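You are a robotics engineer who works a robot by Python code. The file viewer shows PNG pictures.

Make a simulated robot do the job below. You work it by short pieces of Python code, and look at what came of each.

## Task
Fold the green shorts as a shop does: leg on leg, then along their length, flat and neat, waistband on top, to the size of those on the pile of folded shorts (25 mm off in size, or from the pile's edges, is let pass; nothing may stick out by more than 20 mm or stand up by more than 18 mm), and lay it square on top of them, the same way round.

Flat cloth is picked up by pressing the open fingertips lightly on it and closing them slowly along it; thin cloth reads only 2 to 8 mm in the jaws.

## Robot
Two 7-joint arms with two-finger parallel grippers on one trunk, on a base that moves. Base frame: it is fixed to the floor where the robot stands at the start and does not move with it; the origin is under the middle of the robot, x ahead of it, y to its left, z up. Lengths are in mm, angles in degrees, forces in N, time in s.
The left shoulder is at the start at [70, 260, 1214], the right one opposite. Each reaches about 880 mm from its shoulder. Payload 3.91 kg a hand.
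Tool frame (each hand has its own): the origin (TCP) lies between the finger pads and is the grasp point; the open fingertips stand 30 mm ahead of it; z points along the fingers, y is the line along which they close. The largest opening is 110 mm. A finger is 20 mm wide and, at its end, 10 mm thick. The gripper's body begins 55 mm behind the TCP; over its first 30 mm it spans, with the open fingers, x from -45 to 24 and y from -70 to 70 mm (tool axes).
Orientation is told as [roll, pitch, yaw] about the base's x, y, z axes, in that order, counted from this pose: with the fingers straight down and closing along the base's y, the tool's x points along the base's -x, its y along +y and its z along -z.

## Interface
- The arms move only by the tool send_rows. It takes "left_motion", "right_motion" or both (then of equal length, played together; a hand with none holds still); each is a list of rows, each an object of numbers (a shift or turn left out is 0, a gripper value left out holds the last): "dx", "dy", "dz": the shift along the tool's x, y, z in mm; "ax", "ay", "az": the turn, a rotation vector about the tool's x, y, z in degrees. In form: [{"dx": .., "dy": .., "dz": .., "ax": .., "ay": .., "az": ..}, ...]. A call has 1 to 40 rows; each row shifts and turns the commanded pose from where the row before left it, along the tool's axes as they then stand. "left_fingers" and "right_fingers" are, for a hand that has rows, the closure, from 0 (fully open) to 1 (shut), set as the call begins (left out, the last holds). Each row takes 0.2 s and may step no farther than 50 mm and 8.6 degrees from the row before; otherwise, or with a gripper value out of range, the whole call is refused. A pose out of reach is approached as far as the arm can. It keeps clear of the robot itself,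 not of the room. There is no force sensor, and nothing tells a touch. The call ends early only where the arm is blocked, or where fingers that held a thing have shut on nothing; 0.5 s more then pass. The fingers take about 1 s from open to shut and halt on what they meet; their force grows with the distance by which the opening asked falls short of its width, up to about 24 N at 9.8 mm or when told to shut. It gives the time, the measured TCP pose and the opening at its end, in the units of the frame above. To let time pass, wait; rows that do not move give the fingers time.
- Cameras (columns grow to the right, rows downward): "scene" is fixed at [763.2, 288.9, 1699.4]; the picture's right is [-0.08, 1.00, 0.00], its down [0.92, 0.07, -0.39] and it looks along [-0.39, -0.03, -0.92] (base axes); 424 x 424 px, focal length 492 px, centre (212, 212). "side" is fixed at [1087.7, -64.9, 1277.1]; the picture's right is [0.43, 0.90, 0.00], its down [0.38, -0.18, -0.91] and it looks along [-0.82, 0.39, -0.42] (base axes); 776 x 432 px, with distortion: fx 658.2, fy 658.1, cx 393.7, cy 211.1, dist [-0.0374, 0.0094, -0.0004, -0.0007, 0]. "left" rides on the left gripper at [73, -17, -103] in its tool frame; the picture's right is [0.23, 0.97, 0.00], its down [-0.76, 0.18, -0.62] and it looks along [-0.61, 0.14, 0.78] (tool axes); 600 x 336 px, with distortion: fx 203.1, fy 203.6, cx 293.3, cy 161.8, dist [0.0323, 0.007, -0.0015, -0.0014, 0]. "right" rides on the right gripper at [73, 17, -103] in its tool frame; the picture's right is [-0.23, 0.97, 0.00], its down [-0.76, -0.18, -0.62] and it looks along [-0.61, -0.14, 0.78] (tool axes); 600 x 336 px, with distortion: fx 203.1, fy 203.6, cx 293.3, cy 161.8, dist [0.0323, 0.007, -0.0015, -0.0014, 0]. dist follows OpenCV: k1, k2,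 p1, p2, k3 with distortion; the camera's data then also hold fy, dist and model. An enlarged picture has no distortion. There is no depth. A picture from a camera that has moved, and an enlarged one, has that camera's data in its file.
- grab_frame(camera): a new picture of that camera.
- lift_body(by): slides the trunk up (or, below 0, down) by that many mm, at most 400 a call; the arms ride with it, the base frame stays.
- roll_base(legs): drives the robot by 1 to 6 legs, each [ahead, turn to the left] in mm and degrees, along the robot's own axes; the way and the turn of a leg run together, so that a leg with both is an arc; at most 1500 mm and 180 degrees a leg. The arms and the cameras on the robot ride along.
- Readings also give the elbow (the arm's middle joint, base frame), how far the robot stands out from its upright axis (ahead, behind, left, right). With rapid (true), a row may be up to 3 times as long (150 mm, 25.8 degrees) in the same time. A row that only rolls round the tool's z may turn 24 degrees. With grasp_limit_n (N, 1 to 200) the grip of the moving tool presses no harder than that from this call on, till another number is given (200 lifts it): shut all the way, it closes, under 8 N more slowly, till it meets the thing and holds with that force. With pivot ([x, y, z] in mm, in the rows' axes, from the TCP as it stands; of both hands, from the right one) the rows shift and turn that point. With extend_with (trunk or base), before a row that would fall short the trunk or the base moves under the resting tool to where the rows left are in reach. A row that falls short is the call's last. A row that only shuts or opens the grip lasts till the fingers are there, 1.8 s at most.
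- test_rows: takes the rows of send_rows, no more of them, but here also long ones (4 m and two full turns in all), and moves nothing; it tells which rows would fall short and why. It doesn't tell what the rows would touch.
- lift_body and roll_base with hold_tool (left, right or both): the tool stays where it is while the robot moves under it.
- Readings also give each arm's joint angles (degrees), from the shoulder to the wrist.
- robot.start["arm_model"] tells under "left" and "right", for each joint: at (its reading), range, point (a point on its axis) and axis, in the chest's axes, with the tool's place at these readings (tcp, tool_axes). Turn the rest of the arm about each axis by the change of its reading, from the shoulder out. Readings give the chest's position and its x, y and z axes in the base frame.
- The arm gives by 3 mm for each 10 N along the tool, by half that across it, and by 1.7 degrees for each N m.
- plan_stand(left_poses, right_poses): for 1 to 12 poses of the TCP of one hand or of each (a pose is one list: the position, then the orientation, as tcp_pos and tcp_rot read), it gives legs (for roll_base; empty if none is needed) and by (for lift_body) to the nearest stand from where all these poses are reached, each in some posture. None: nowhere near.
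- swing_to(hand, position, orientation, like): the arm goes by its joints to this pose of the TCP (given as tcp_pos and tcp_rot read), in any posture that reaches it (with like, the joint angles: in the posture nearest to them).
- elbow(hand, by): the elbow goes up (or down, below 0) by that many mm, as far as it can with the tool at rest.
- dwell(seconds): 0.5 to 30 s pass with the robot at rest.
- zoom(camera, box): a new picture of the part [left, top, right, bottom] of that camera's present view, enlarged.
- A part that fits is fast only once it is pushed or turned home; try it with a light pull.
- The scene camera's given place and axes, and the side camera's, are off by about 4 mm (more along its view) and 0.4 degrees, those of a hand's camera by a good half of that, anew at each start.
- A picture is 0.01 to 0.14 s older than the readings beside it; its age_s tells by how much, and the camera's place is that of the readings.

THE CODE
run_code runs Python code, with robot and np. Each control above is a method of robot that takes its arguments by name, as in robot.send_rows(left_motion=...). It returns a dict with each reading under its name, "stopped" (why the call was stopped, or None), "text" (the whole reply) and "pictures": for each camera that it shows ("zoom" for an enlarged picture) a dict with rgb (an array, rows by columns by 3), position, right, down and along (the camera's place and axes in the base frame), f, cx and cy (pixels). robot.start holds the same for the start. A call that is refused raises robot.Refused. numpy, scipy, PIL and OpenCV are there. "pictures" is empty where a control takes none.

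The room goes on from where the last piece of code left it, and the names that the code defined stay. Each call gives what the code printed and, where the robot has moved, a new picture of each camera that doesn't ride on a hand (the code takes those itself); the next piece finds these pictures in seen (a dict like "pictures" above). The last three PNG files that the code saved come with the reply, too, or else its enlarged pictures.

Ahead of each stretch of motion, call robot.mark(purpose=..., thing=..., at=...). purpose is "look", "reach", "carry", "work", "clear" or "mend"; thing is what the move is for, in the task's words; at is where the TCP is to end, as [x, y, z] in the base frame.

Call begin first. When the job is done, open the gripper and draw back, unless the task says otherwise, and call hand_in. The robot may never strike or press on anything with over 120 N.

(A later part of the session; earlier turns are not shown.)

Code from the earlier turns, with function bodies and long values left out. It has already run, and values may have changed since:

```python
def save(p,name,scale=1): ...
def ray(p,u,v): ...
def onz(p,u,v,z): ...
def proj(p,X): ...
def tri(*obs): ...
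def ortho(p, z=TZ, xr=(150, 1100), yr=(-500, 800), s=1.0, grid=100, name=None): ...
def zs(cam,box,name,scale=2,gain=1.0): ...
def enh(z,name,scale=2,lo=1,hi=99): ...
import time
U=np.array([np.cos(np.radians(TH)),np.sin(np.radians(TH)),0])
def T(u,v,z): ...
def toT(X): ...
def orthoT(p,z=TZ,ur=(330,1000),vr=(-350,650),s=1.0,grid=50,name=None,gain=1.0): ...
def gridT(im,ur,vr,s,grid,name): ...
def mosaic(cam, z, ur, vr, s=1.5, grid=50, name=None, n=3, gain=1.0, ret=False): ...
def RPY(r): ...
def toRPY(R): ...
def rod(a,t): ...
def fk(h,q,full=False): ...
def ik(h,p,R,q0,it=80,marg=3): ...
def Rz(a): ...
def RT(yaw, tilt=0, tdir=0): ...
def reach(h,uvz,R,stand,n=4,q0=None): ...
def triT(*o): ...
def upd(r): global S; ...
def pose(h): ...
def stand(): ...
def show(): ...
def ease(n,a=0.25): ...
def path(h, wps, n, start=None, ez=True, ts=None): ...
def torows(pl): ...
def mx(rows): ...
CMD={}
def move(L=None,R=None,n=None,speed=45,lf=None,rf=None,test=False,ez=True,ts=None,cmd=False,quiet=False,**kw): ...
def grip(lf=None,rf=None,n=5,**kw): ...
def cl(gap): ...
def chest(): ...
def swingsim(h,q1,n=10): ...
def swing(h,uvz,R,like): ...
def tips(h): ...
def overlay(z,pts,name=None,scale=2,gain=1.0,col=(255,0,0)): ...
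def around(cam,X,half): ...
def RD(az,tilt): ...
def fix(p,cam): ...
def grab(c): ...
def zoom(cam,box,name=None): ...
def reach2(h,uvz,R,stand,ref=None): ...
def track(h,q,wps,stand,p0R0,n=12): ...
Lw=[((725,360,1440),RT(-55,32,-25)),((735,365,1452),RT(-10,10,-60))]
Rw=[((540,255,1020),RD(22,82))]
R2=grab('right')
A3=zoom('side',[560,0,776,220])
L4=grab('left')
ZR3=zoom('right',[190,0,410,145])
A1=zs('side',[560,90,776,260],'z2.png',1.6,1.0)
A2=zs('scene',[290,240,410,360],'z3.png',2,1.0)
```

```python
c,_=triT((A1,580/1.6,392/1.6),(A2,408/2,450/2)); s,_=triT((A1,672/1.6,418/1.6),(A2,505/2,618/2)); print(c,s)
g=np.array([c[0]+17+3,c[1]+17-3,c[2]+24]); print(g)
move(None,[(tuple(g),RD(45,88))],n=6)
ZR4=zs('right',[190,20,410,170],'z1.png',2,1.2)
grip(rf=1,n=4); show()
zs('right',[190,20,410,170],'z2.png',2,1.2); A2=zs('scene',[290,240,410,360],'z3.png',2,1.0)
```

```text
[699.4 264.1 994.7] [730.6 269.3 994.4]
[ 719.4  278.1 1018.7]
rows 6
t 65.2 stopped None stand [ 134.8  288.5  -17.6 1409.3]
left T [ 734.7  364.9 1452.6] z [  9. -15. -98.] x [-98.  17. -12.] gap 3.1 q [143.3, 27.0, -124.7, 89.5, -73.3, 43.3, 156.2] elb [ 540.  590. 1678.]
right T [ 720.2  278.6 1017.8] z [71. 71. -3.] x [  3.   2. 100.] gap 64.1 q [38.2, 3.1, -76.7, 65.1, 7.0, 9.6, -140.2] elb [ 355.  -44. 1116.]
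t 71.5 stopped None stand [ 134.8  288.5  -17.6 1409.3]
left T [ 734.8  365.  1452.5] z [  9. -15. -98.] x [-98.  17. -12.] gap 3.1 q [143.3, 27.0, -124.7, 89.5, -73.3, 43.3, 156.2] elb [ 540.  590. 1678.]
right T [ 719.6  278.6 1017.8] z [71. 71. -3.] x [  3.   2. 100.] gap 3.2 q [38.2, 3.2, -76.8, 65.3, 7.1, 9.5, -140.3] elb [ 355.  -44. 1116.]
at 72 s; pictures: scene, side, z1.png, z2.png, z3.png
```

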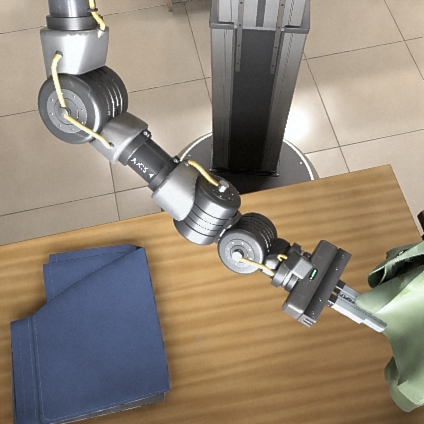

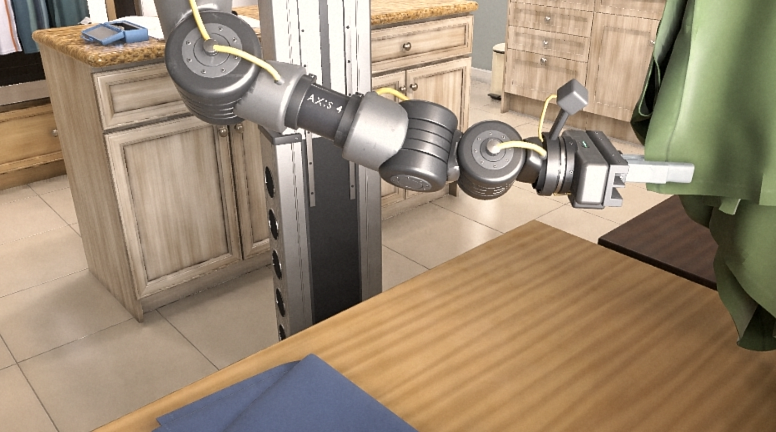

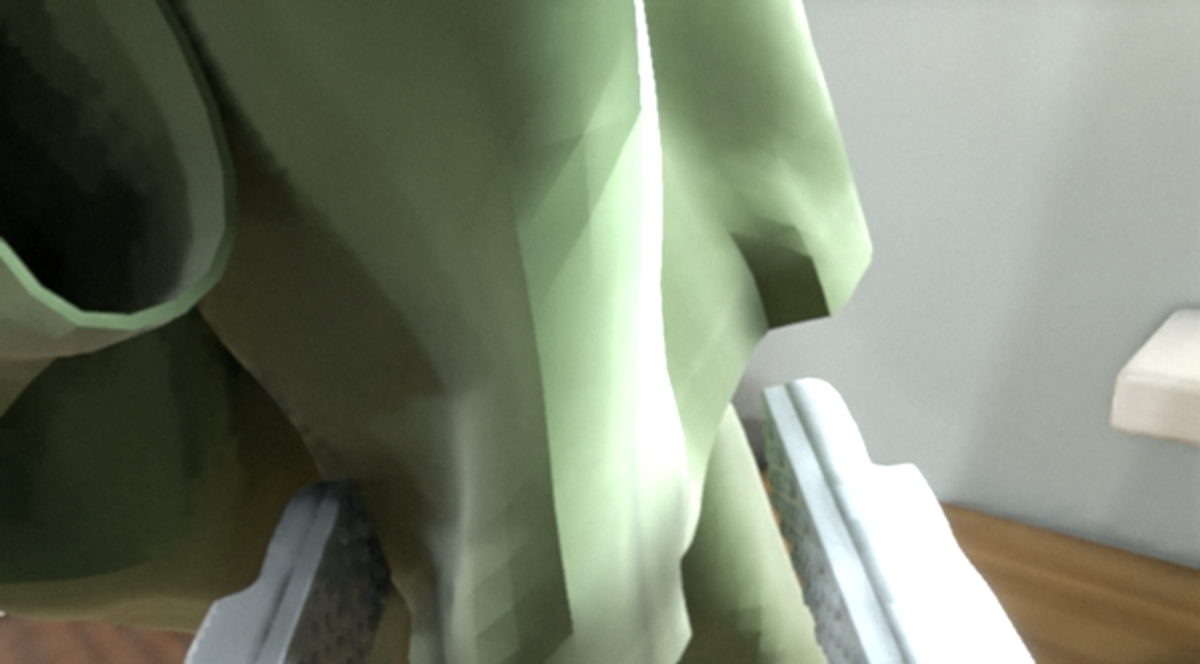

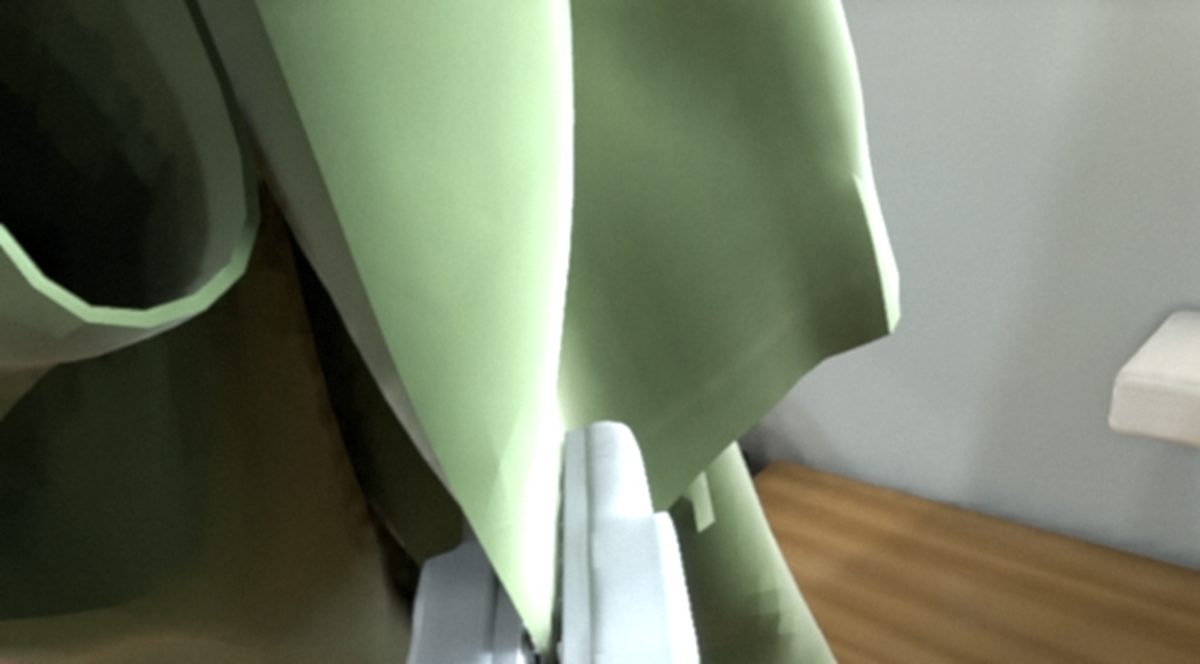

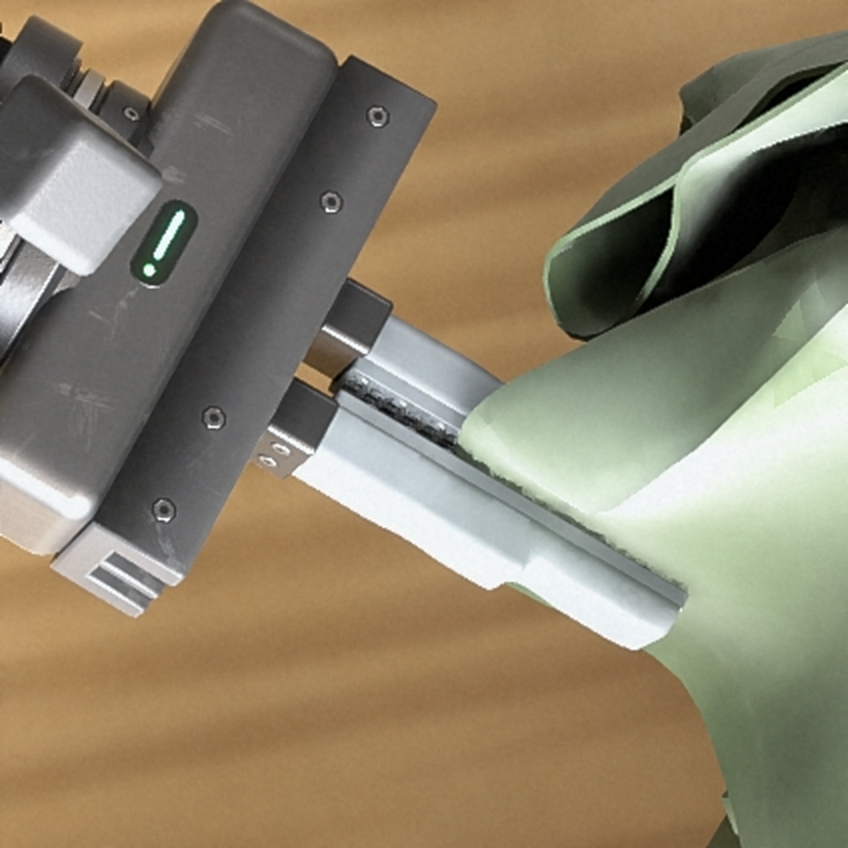

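```python
robot.mark(purpose='work',thing='green shorts: spread them between the hands',at=list(T(600,125,1375)))
r=upd(robot.roll_base(legs=[[0,17.6]])); show()
def tipd(L,R,n=20,ts=None,cmd=False):
    a=path('left',L,n,CMD.get('left') if cmd else None,ts=ts); b=path('right',R,n,CMD.get('right') if cmd else None,ts=ts)
    return np.array([np.linalg.norm(p+30*Ra[:,2]-q-30*Rb[:,2]) for (p,Ra),(q,Rb) in zip(a,b)]).round()
Lw=[((660,535,1425),RT(-30,6,-40)),((625,522,1370),RT(-62,3,-20)),((600,515,1310),RT(-90,0,0))]
Rw=[((650,275,1080),RD(78,62)),((620,150,1225),RD(88,32)),((600,125,1385),RD(90,0))]
ts=[.33,.66,1]
print(tipd(Lw,Rw,ts=ts)); move(Lw,Rw,test=True,n=22,ts=ts);
```

```text
t 74.2 stopped None stand [ 134.1  291.5   -0.  1409.3]
left T [ 682.4  545.7 1452.4] z [ 13. -12. -98.] x [-98. -14. -12.] gap 3.1 q [143.2, 27.1, -124.6, 89.5, -73.3, 43.2, 156.3] elb [ 429.  700. 1678.]
right T [ 695.   458.9 1018.1] z [46. 89. -3.] x [  2.   3. 100.] gap 3.2 q [38.2, 3.2, -76.8, 65.3, 7.1, 9.4, -140.3] elb [ 447.   39. 1116.]
[410. 411. 411. 410. 409. 407. 405. 403. 401. 396. 392. 388. 385. 381. 379. 379. 382. 386. 391. 395. 397.]
22 [35.1  6.3] every row is in reach
at 74 s; pictures: scene, side
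```

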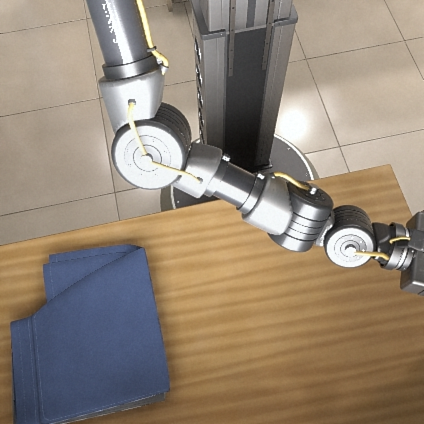

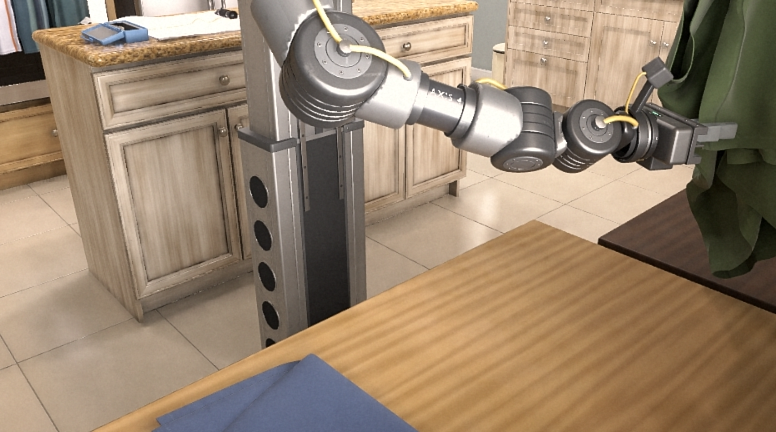

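```python
Lw=[((660,535,1440),RT(-30,6,-40)),((625,522,1400),RT(-62,3,-20)),((600,515,1345),RT(-90,0,0))]
Rw=[((650,275,1095),RD(78,62)),((620,150,1255),RD(88,32)),((600,122,1420),RD(90,0))]
print(tipd(Lw,Rw,ts=ts)); r=move(Lw,Rw,test=True,n=22,ts=ts)
if 'every row' in r['text']:
    move(Lw,Rw,n=22,ts=ts); time.sleep(2)
    save(grab('left'),'l1.png',2); save(grab('right'),'r1.png',2); save(grab('side'),'s1.png',1.6)
```

```text
[410. 410. 410. 410. 409. 407. 405. 403. 401. 396. 392. 388. 385. 381. 379. 380. 384. 389. 394. 398. 400.]
22 [36.9  6.3] every row is in reach
rows 22
t 82.5 stopped None stand [ 134.1  291.5   -0.  1409. ]
left T [ 600.5  514.  1345.3] z [   0.    0. -100.] x [ -0. 100.   0.] gap 3.1 q [141.1, 26.9, -126.7, 115.4, -61.8, 35.7, 82.8] elb [ 440.  700. 1669.]
right T [ 600.4  121.2 1419.3] z [  -0.   -0. -100.] x [  0. 100.  -0.] gap 3.2 q [144.3, 19.9, -118.6, 105.7, -69.5, 46.5, -98.7] elb [ 432.  -73. 1697.]
at 86 s; pictures: scene, side, l1.png, r1.png, s1.png
```

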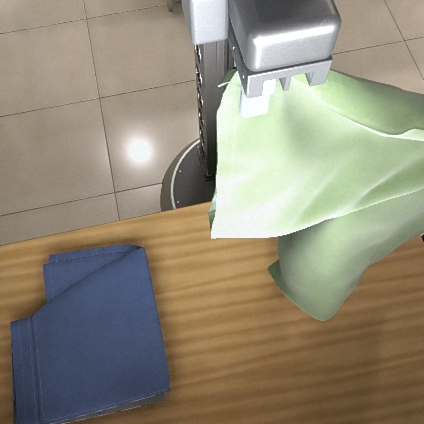

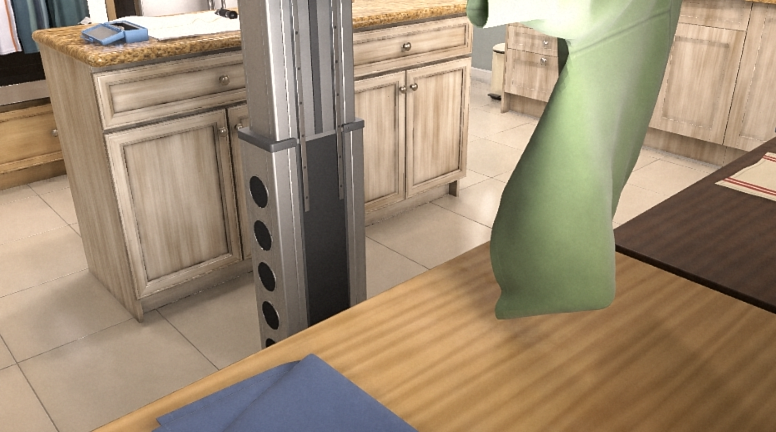

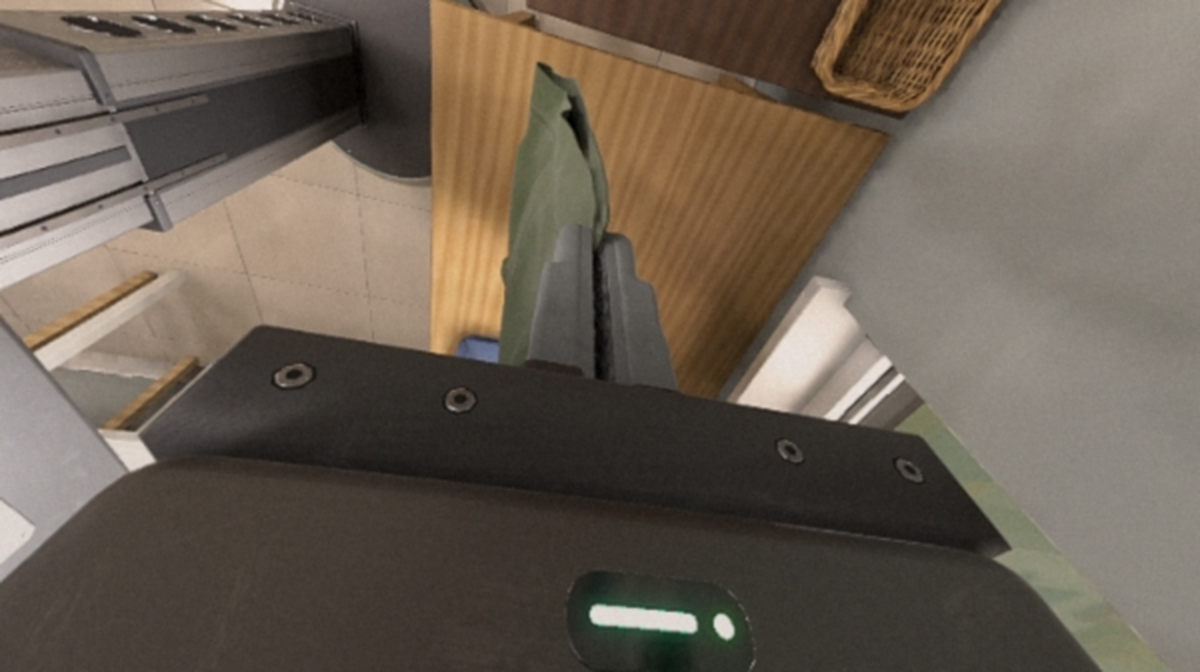

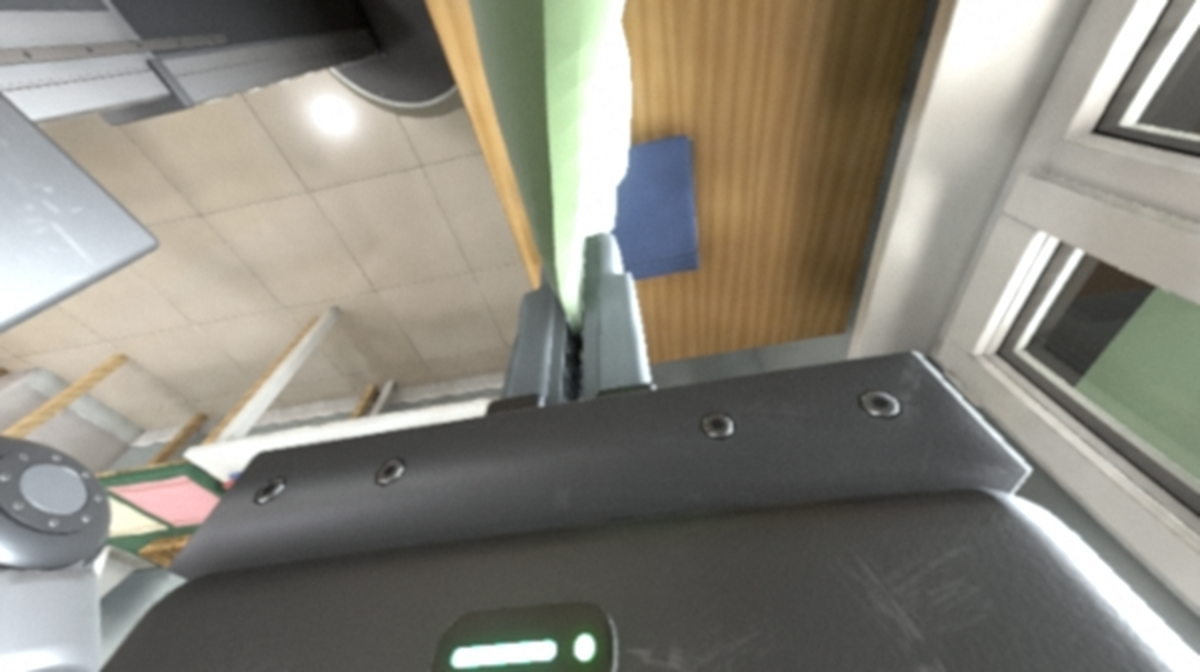

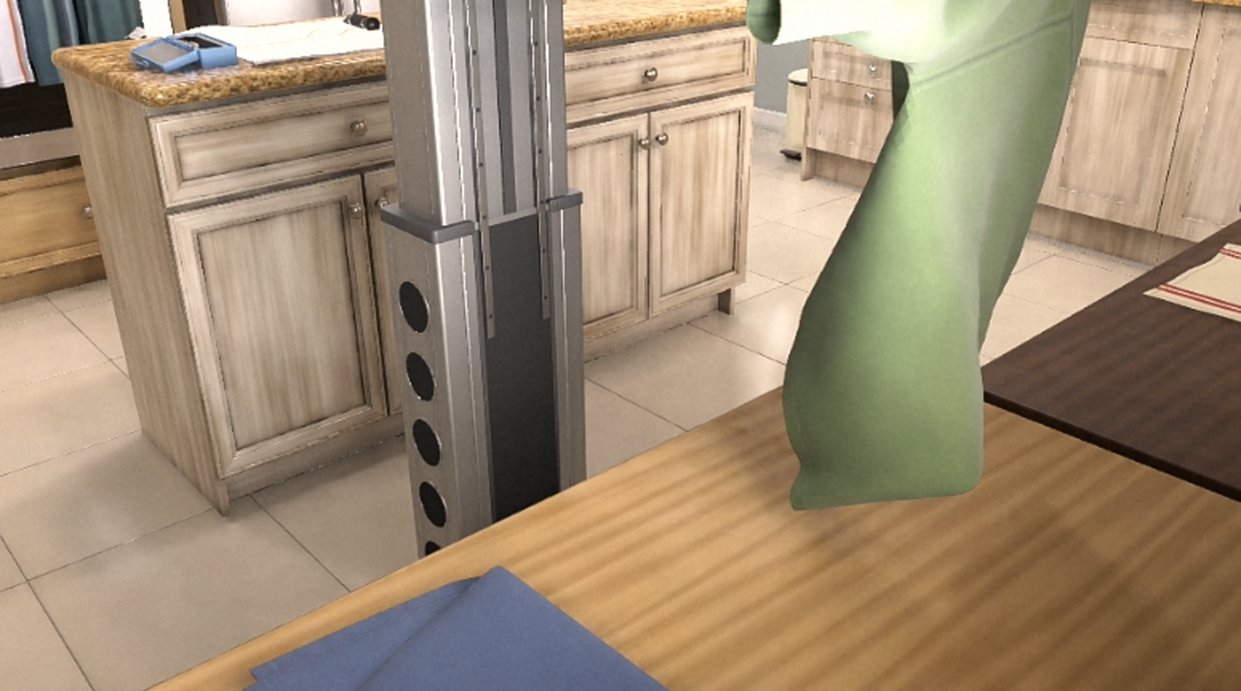

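```python
A1=zoom('side',[420,0,776,200]); enh(A1,'z1.png',1.6); A3=zoom('side',[420,140,776,340]); enh(A3,'z3.png',1.6); A2=zoom('scene',[180,60,424,330]); enh(A2,'z2.png',2.2)
```

```text
at 87 s; pictures: z1.png, z3.png, z2.png
```

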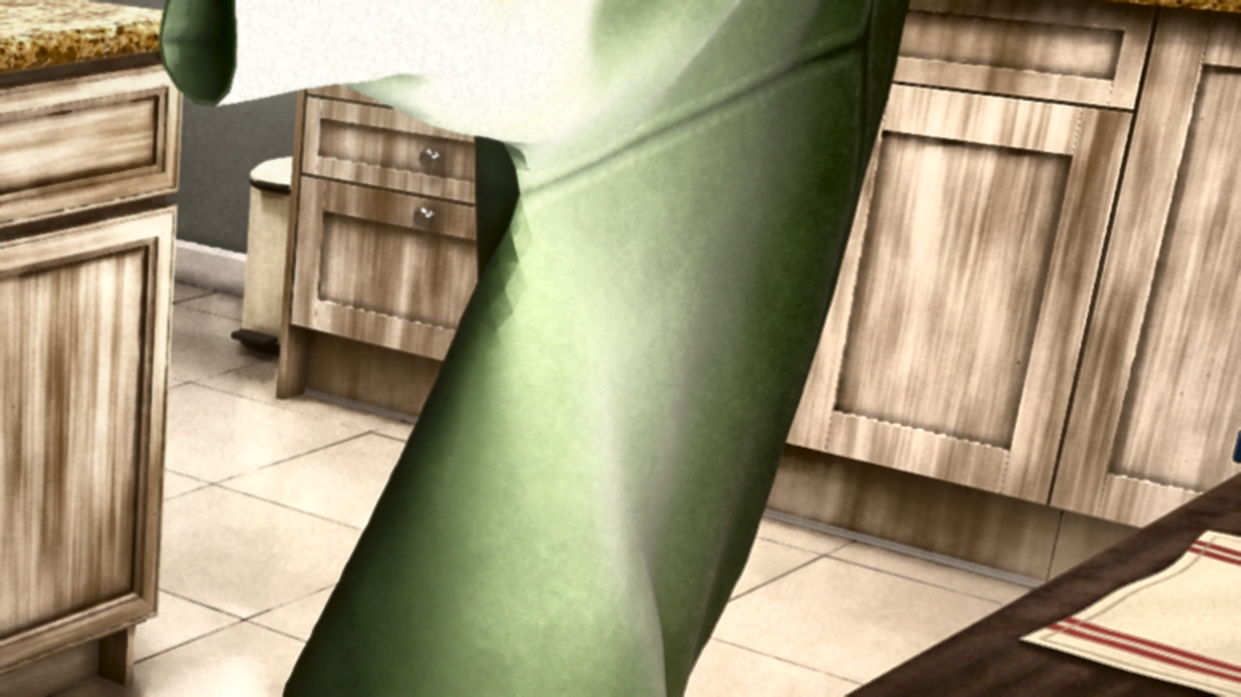

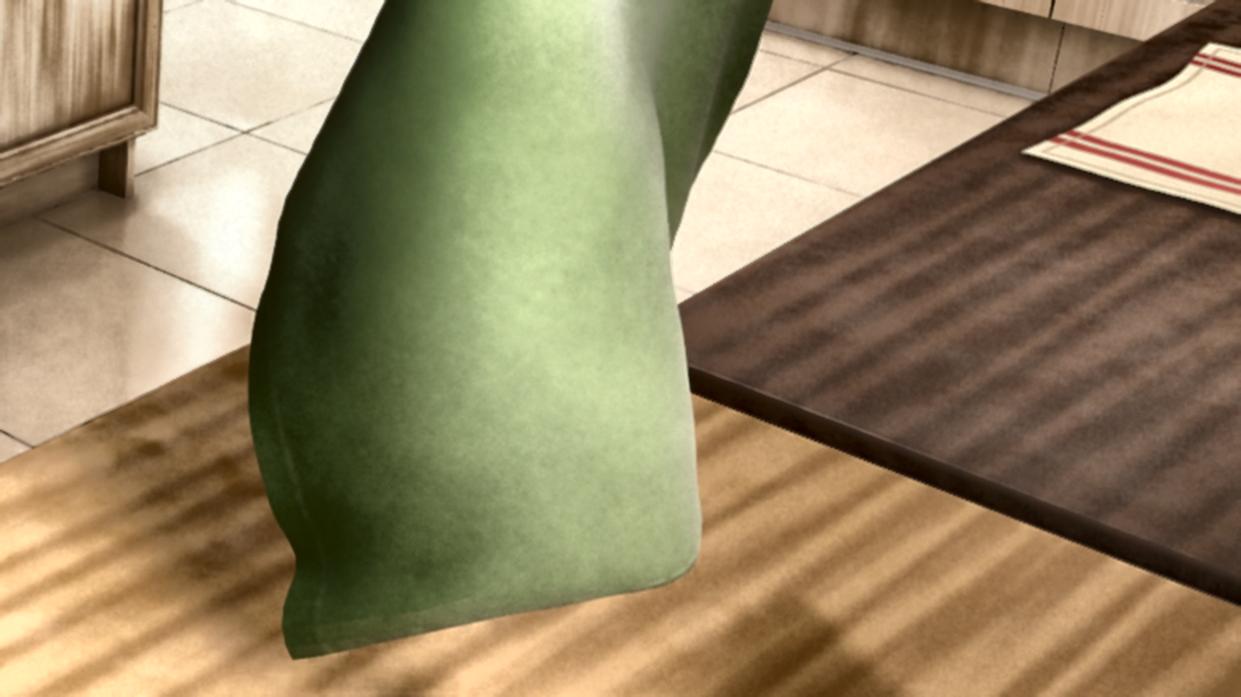

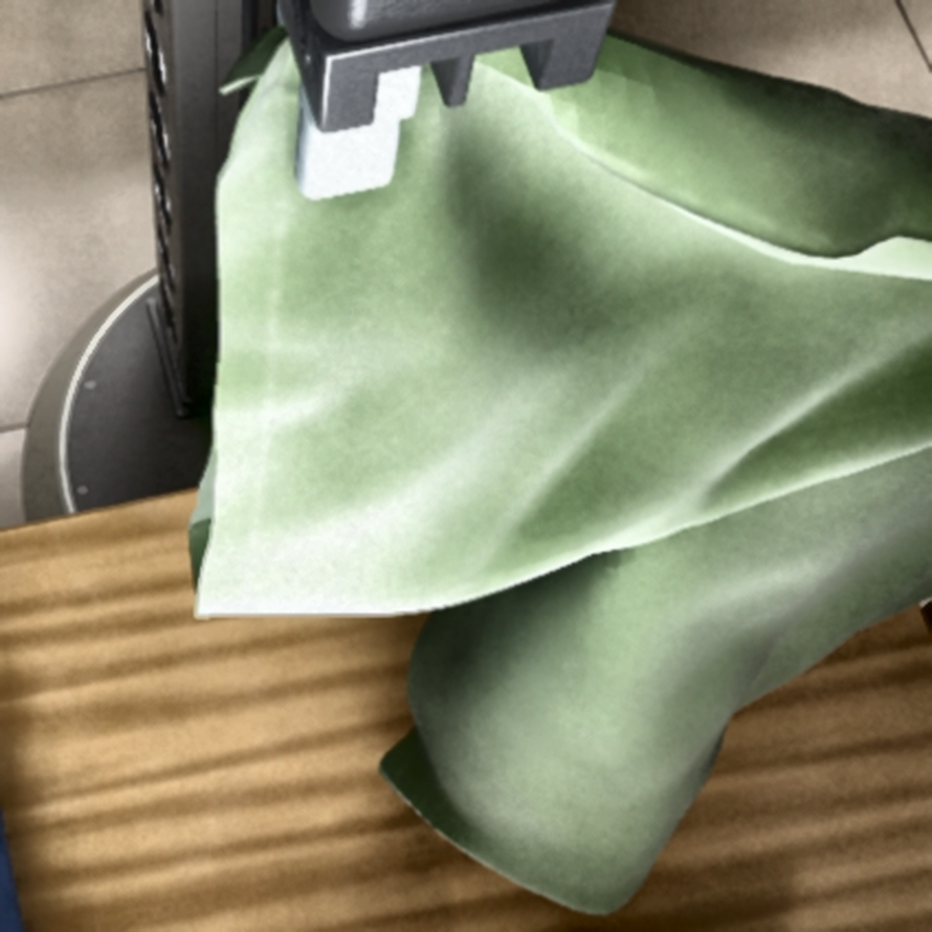

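```python
print('H2',triT((A3,293/1.6,658/1.6),(A2,380/2.2,768/2.2)))
print('bulge',triT((A3,690/1.6,572/1.6),(A2,610/2.2,912/2.2)))
print('inner hem1',triT((A1,217/1.6,103/1.6),(A2,198/2.2,613/2.2)))
def onu(p,u_,v_,uu):
    o,d=ray(p,u_,v_); return toT(o+d*(uu-o@U)/(d@U)).round()
for uu in(600,630): print(uu,'crotch',onu(A1,520/1.6,195/1.6,uu),'seam top',onu(A1,862/1.6,42/1.6,uu),'hem2 inner',onu(A3,280/1.6,215/1.6,uu),'edge',onu(A3,715/1.6,150/1.6,uu))
ZL5=zoom('left',[220,10,380,130]); enh(ZL5,'z1.png',2)
for zz in(940,980,1020): print(zz,toT(onz(grab('left'),270,32,zz)))
```

```text
H2 (array([591.6, 190.9, 778.3]), [1.6, 1.6])
bulge (array([701.7, 275.5, 831.2]), [0.1, 0.1])
inner hem1 (array([ 621.5,   78.7, 1179.6]), [0.8, 0.8])
600 crotch [ 600.  263. 1127.] seam top [ 600.  494. 1154.] hem2 inner [600. 153. 976.] edge [600. 452. 915.]
630 crotch [ 630.  215. 1138.] seam top [ 630.  429. 1163.] hem2 inner [630. 113. 998.] edge [630. 390. 941.]
940 [550.  518.1 940. ]
980 [552.6 523.5 980. ]
1020 [ 555.1  528.9 1020. ]
at 87 s; pictures: z1.png
```

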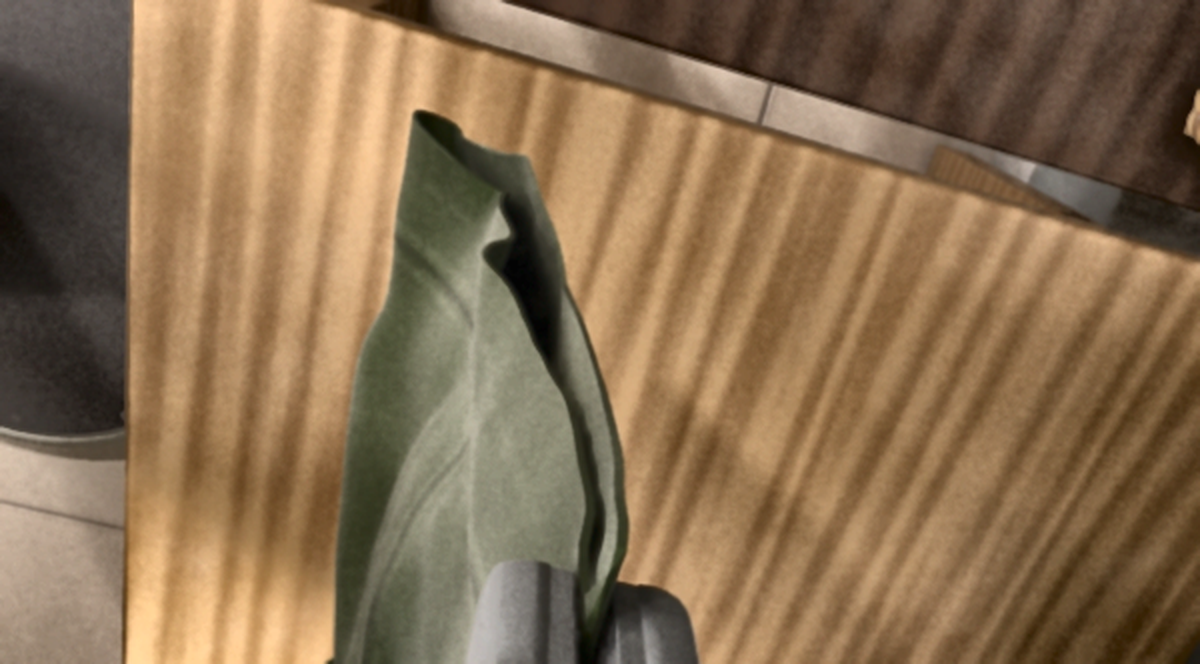

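```python
def both(rs):
    # rs: (u,v,z of the right TCP, lean of the free cloth, tilt of the fingers)
    L=[];R=[]
    for u,v,z,a,t in rs:
        R.append(((u,v,z),RT(-90,t,0))); L.append(((u-75*np.sin(np.radians(a)),v+400,z-75*np.cos(np.radians(a))),RT(-90,t,0)))
    return L,R
L,R=both([(520,10,1432,0,0),(462,-45,1420,0,0),(490,-40,1360,0,0),(540,-15,1305,5,0),(640,95,1230,10,0)])
print(tipd(L,R)); move(L,R,test=True,speed=25);
```

```text
[400. 400. 401. 402. 403. 404. 405. 406. 407. 407. 406. 406. 407. 407. 407. 407. 407. 407. 407. 407. 407.]
34 [24.3  0. ] every row is in reach
at 87 s; pictures: scene, side
```

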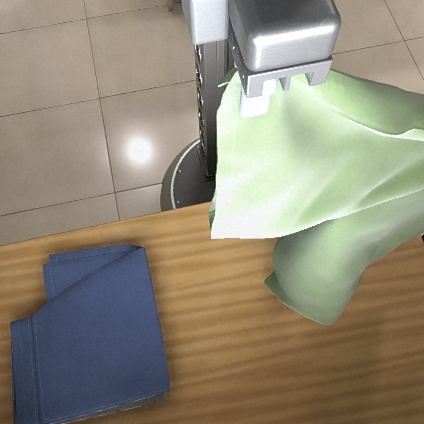

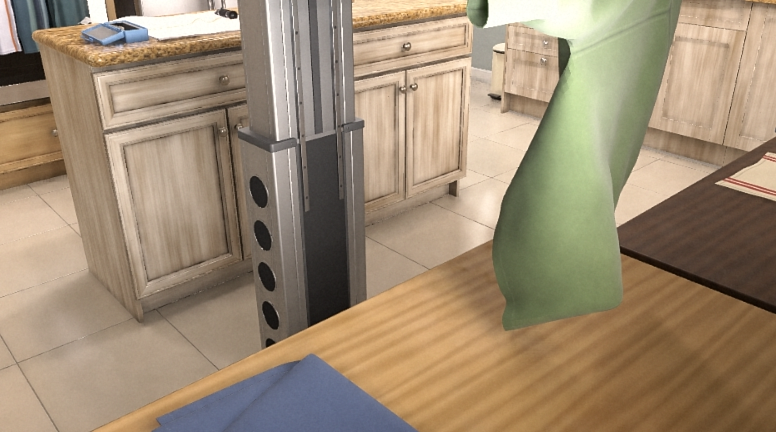

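```python
robot.mark(purpose='work',thing='green shorts: lay the lower leg flat',at=list(T(640,95,1230)))
move(L,R,speed=25)
save(grab('left'),'l1.png',2); A1=zs('side',[330,130,776,432],'z1.png',1.6,1.1); A2=zs('scene',[120,130,424,424],'z2.png',2,1.0)
```

```text
rows 34
t 94.2 stopped None stand [ 134.1  291.5   -0.  1409.5]
left T [ 626.1  494.8 1155.9] z [  -0.    0. -100.] x [  1. 100.   0.] gap 3.1 q [113.6, 24.5, -125.8, 112.3, -58.9, 10.8, 83.6] elb [ 539.  685. 1535.]
right T [ 639.6   95.2 1229.9] z [  -0.   -0. -100.] x [  0. 100.  -0.] gap 3.2 q [122.4, 23.0, -124.5, 109.9, -60.9, 21.2, -96.7] elb [ 519.  -95. 1587.]
at 95 s; pictures: scene, side, l1.png, z1.png, z2.png
```

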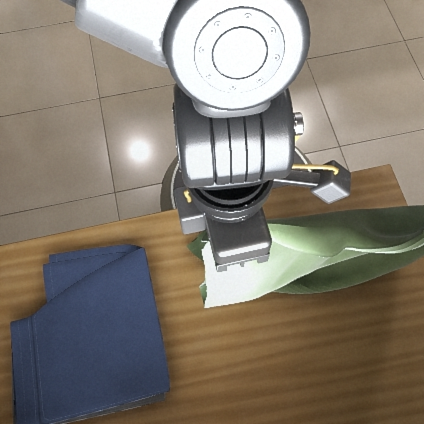

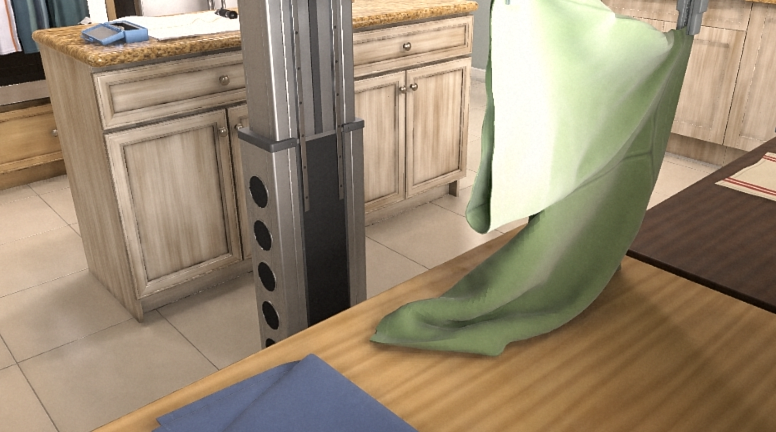

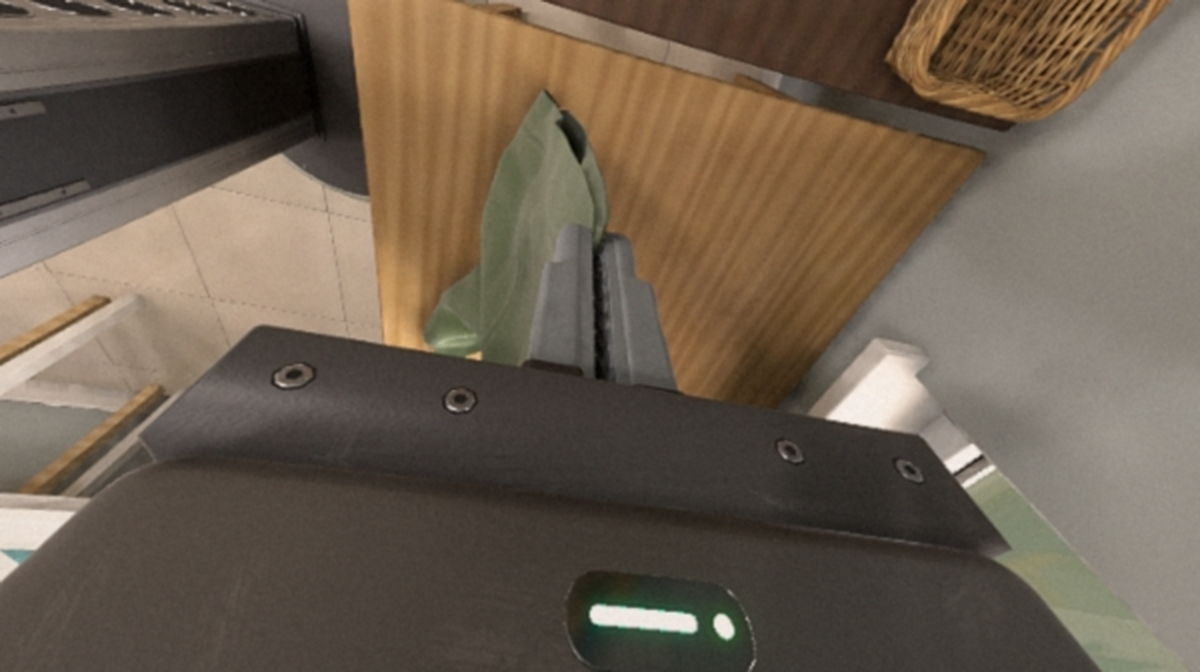

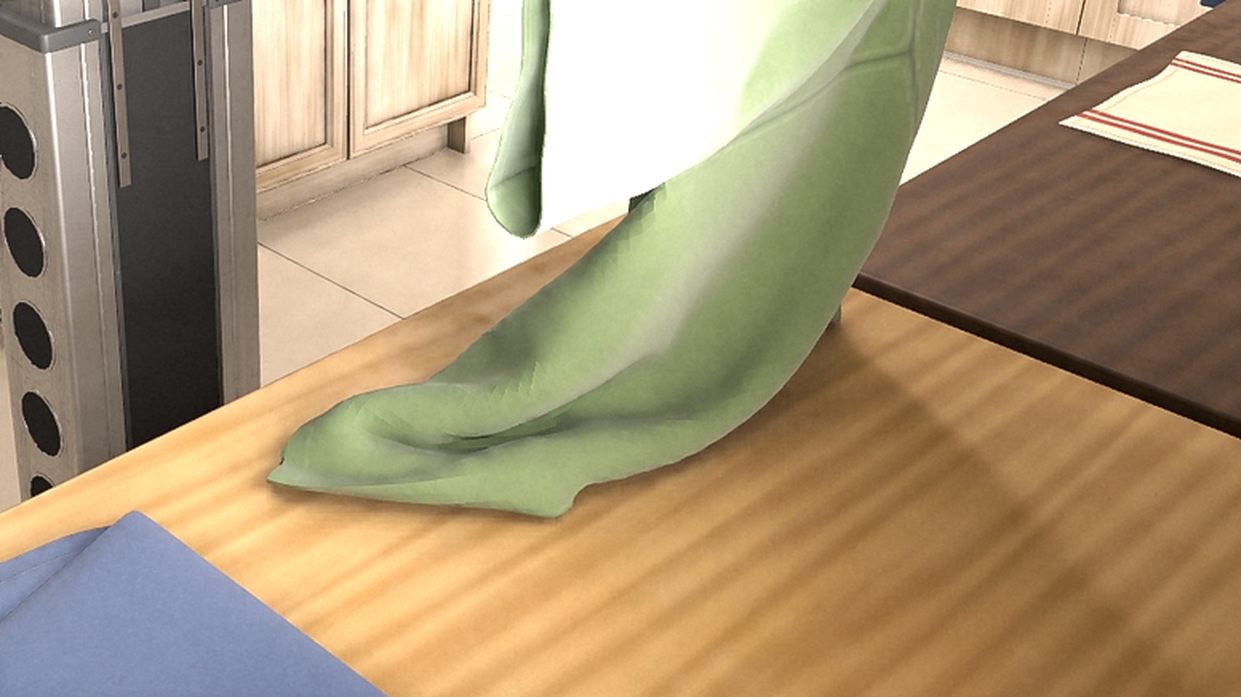

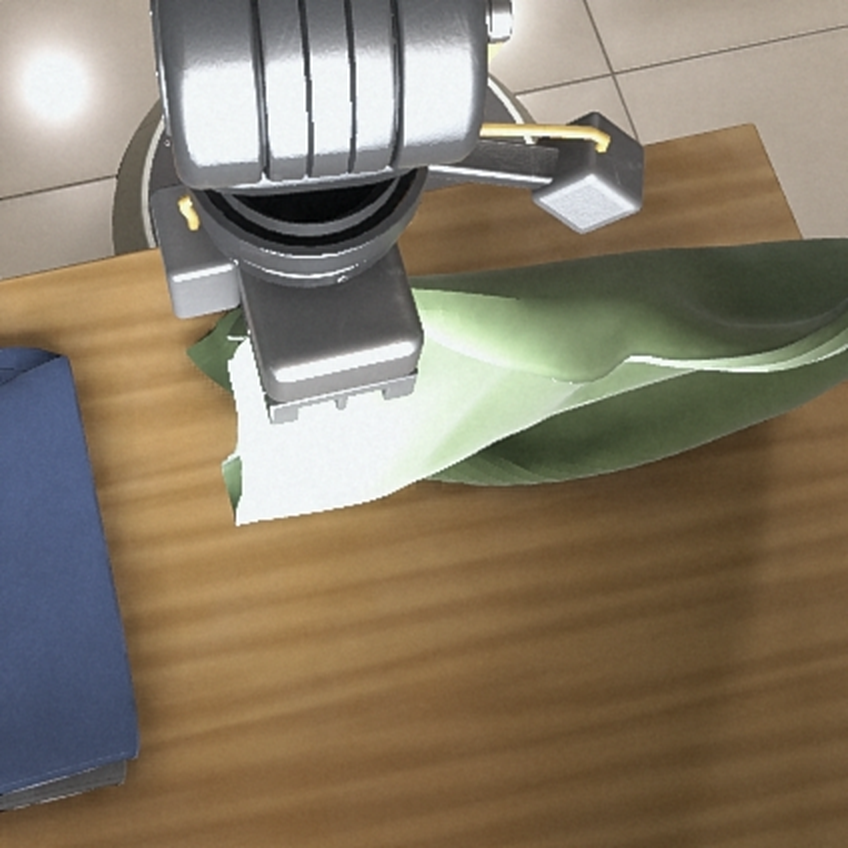

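```python
def both(rs,d=90,dv=397):
    L=[];R=[]
    for u,v,z,a,t in rs:
        R.append(((u,v,z),RT(-90,t,0))); L.append(((u-d*np.sin(np.radians(a)),v+dv,z-d*np.cos(np.radians(a))),RT(-90,t,0)))
    return L,R
L,R=both([(560,60,1262,0,0),(475,10,1275,0,0)])
print(tipd(L,R)); r=move(L,R,test=True,speed=30)
st=(134,291,0,1230)
for w in [(475,10,1095,0,0),(600,50,985,45,10),(760,100,915,68,28),(915,145,885,75,45)]:
    l,rr=both([w]); print(w,reach2('left',*l[0],st)[:2],reach2('right',*rr[0],st)[:2])
```

```text
[407. 407. 406. 406. 405. 404. 404. 404. 403. 403. 403. 403. 403. 404. 404. 405. 405. 406. 406. 407. 407.]
8 [28.5  0.1] right hand would fall short: row 8 (row 8: joint 3, 4 at its end (1 is at the shoulder); short by 11.0 mm and 1.0 degrees; the last pose is in reach with the trunk moved by -50.0 mm; with extend_with the robot looks for a place from which the rows are in reach)
(475, 10, 1095, 0, 0) (5, array([ 111.,   14., -106.,  139.,  -68.,    5.,  124.])) (None, None)
(600, 50, 985, 45, 10) (11, array([  99.,   19., -115.,  133.,  -71.,  -17.,  111.])) (15, array([ 110.,   35., -116.,  126.,  -69.,   -5.,  -92.]))
(760, 100, 915, 68, 28) (21, array([  89.,   30., -113.,  112.,  -63.,  -37.,   78.])) (26, array([  95.,   25., -114.,   96.,  -58.,  -24., -112.]))
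(915, 145, 885, 75, 45) (50, array([ 70.,  36., -92.,  85., -34., -43.,  27.])) (34, array([  83.,   11., -111.,   57.,  -35.,  -27., -138.]))
at 95 s; pictures: scene, side
```

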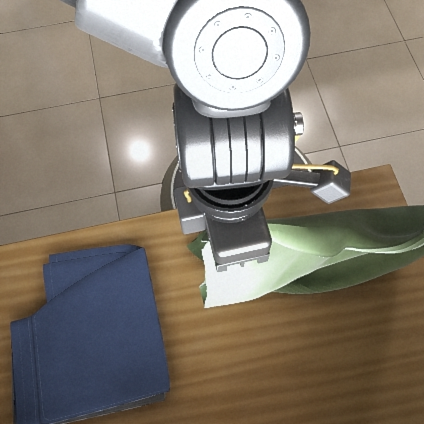

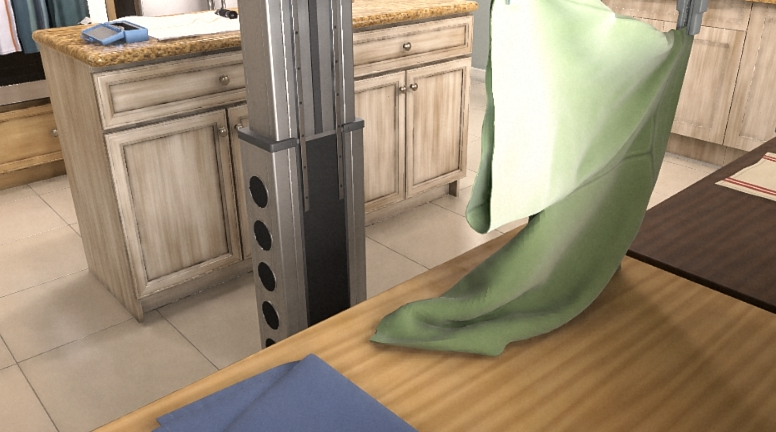

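```python
robot.mark(purpose='mend',thing='green shorts: take the bunched leg back over the front edge',at=list(T(280,-15,1000)))
r=upd(robot.roll_base(legs=[[-250,0]])); show()
u0=stand()[0]
L,R=both([(u0+430,35,1225,0,0),(u0+392,-15,1190,0,0)])
print(tipd(L,R)); r=move(L,R,test=True,speed=25)
```

```text
t 97.3 stopped None stand [-113.2  291.8    0.2 1409.5]
left T [ 378.9  495.  1155.6] z [  -1.    0. -100.] x [  1. 100.   0.] gap 3.1 q [113.7, 24.5, -125.9, 112.4, -58.9, 10.8, 83.6] elb [ 290.  684. 1535.]
right T [ 393.2   94.9 1229.2] z [  -0.   -0. -100.] x [  0. 100.  -0.] gap 3.2 q [122.4, 23.0, -124.5, 109.8, -60.9, 21.2, -96.8] elb [ 271.  -95. 1587.]
[407. 407. 407. 406. 406. 405. 405. 405. 405. 405. 405. 405. 406. 406. 406. 406. 407. 407. 407. 407. 407.]
9 [22.8  0.1] every row is in reach
at 98 s; pictures: scene, side
```

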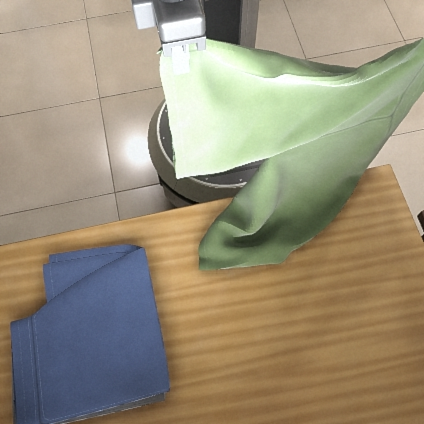

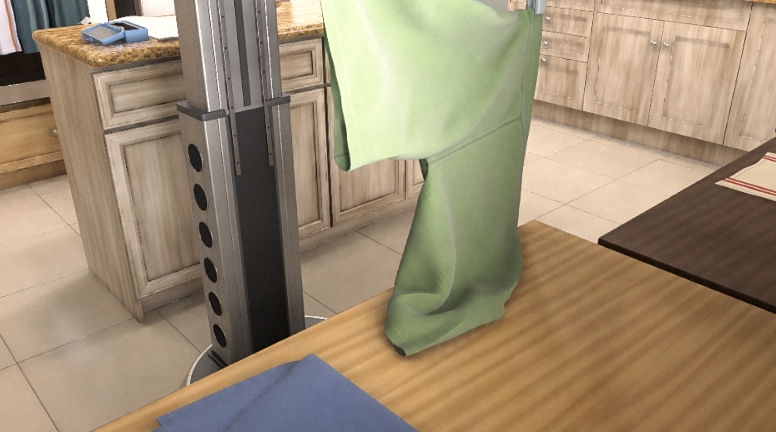

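```python
L,R=both([(u0+440,40,1250,0,0),(u0+392,-15,1240,0,0)])
r=move(L,R,test=True,speed=25)
if 'every row' in r['text']:
    move(L,R,speed=25)
    save(grab('side'),'s1.png',1.5)
    r=upd(robot.lift_body(by=-220)); show()
    save(grab('left'),'l1.png',2)
```

```text
8 [24.1  0.1] every row is in reach
rows 8
t 102.9 stopped None stand [-113.2  291.8    0.2 1408.9]
left T [ 277.1  381.3 1151.2] z [  -0.    0. -100.] x [ -0. 100.   0.] gap 3.1 q [111.8, 8.8, -117.1, 126.5, -58.9, 4.3, 113.9] elb [ 315.  581. 1537.]
right T [ 277.1  -15.1 1239.5] z [  -0.   -0. -100.] x [  0. 100.  -0.] gap 3.2 q [132.2, 44.9, -127.1, 136.5, -65.9, 16.1, -94.5] elb [ 183. -220. 1587.]
OFF left [-1.8 -0.7  1.2]
t 106.9 stopped None stand [-113.2  291.8    0.2 1189.3]
left T [277.2 381.4 931.8] z [  -0.    0. -100.] x [ -0. 100.   0.] gap 3.1 q [111.9, 8.8, -117.1, 126.5, -58.8, 4.4, 113.8] elb [ 315.  581. 1317.]
right T [ 277.5  -15.2 1020.3] z [  -0.   -0. -100.] x [  0. 100.  -0.] gap 3.2 q [132.9, 44.5, -128.2, 136.4, -65.1, 16.1, -94.6] elb [ 183. -218. 1371.]
at 107 s; pictures: scene, side, s1.png, l1.png
```

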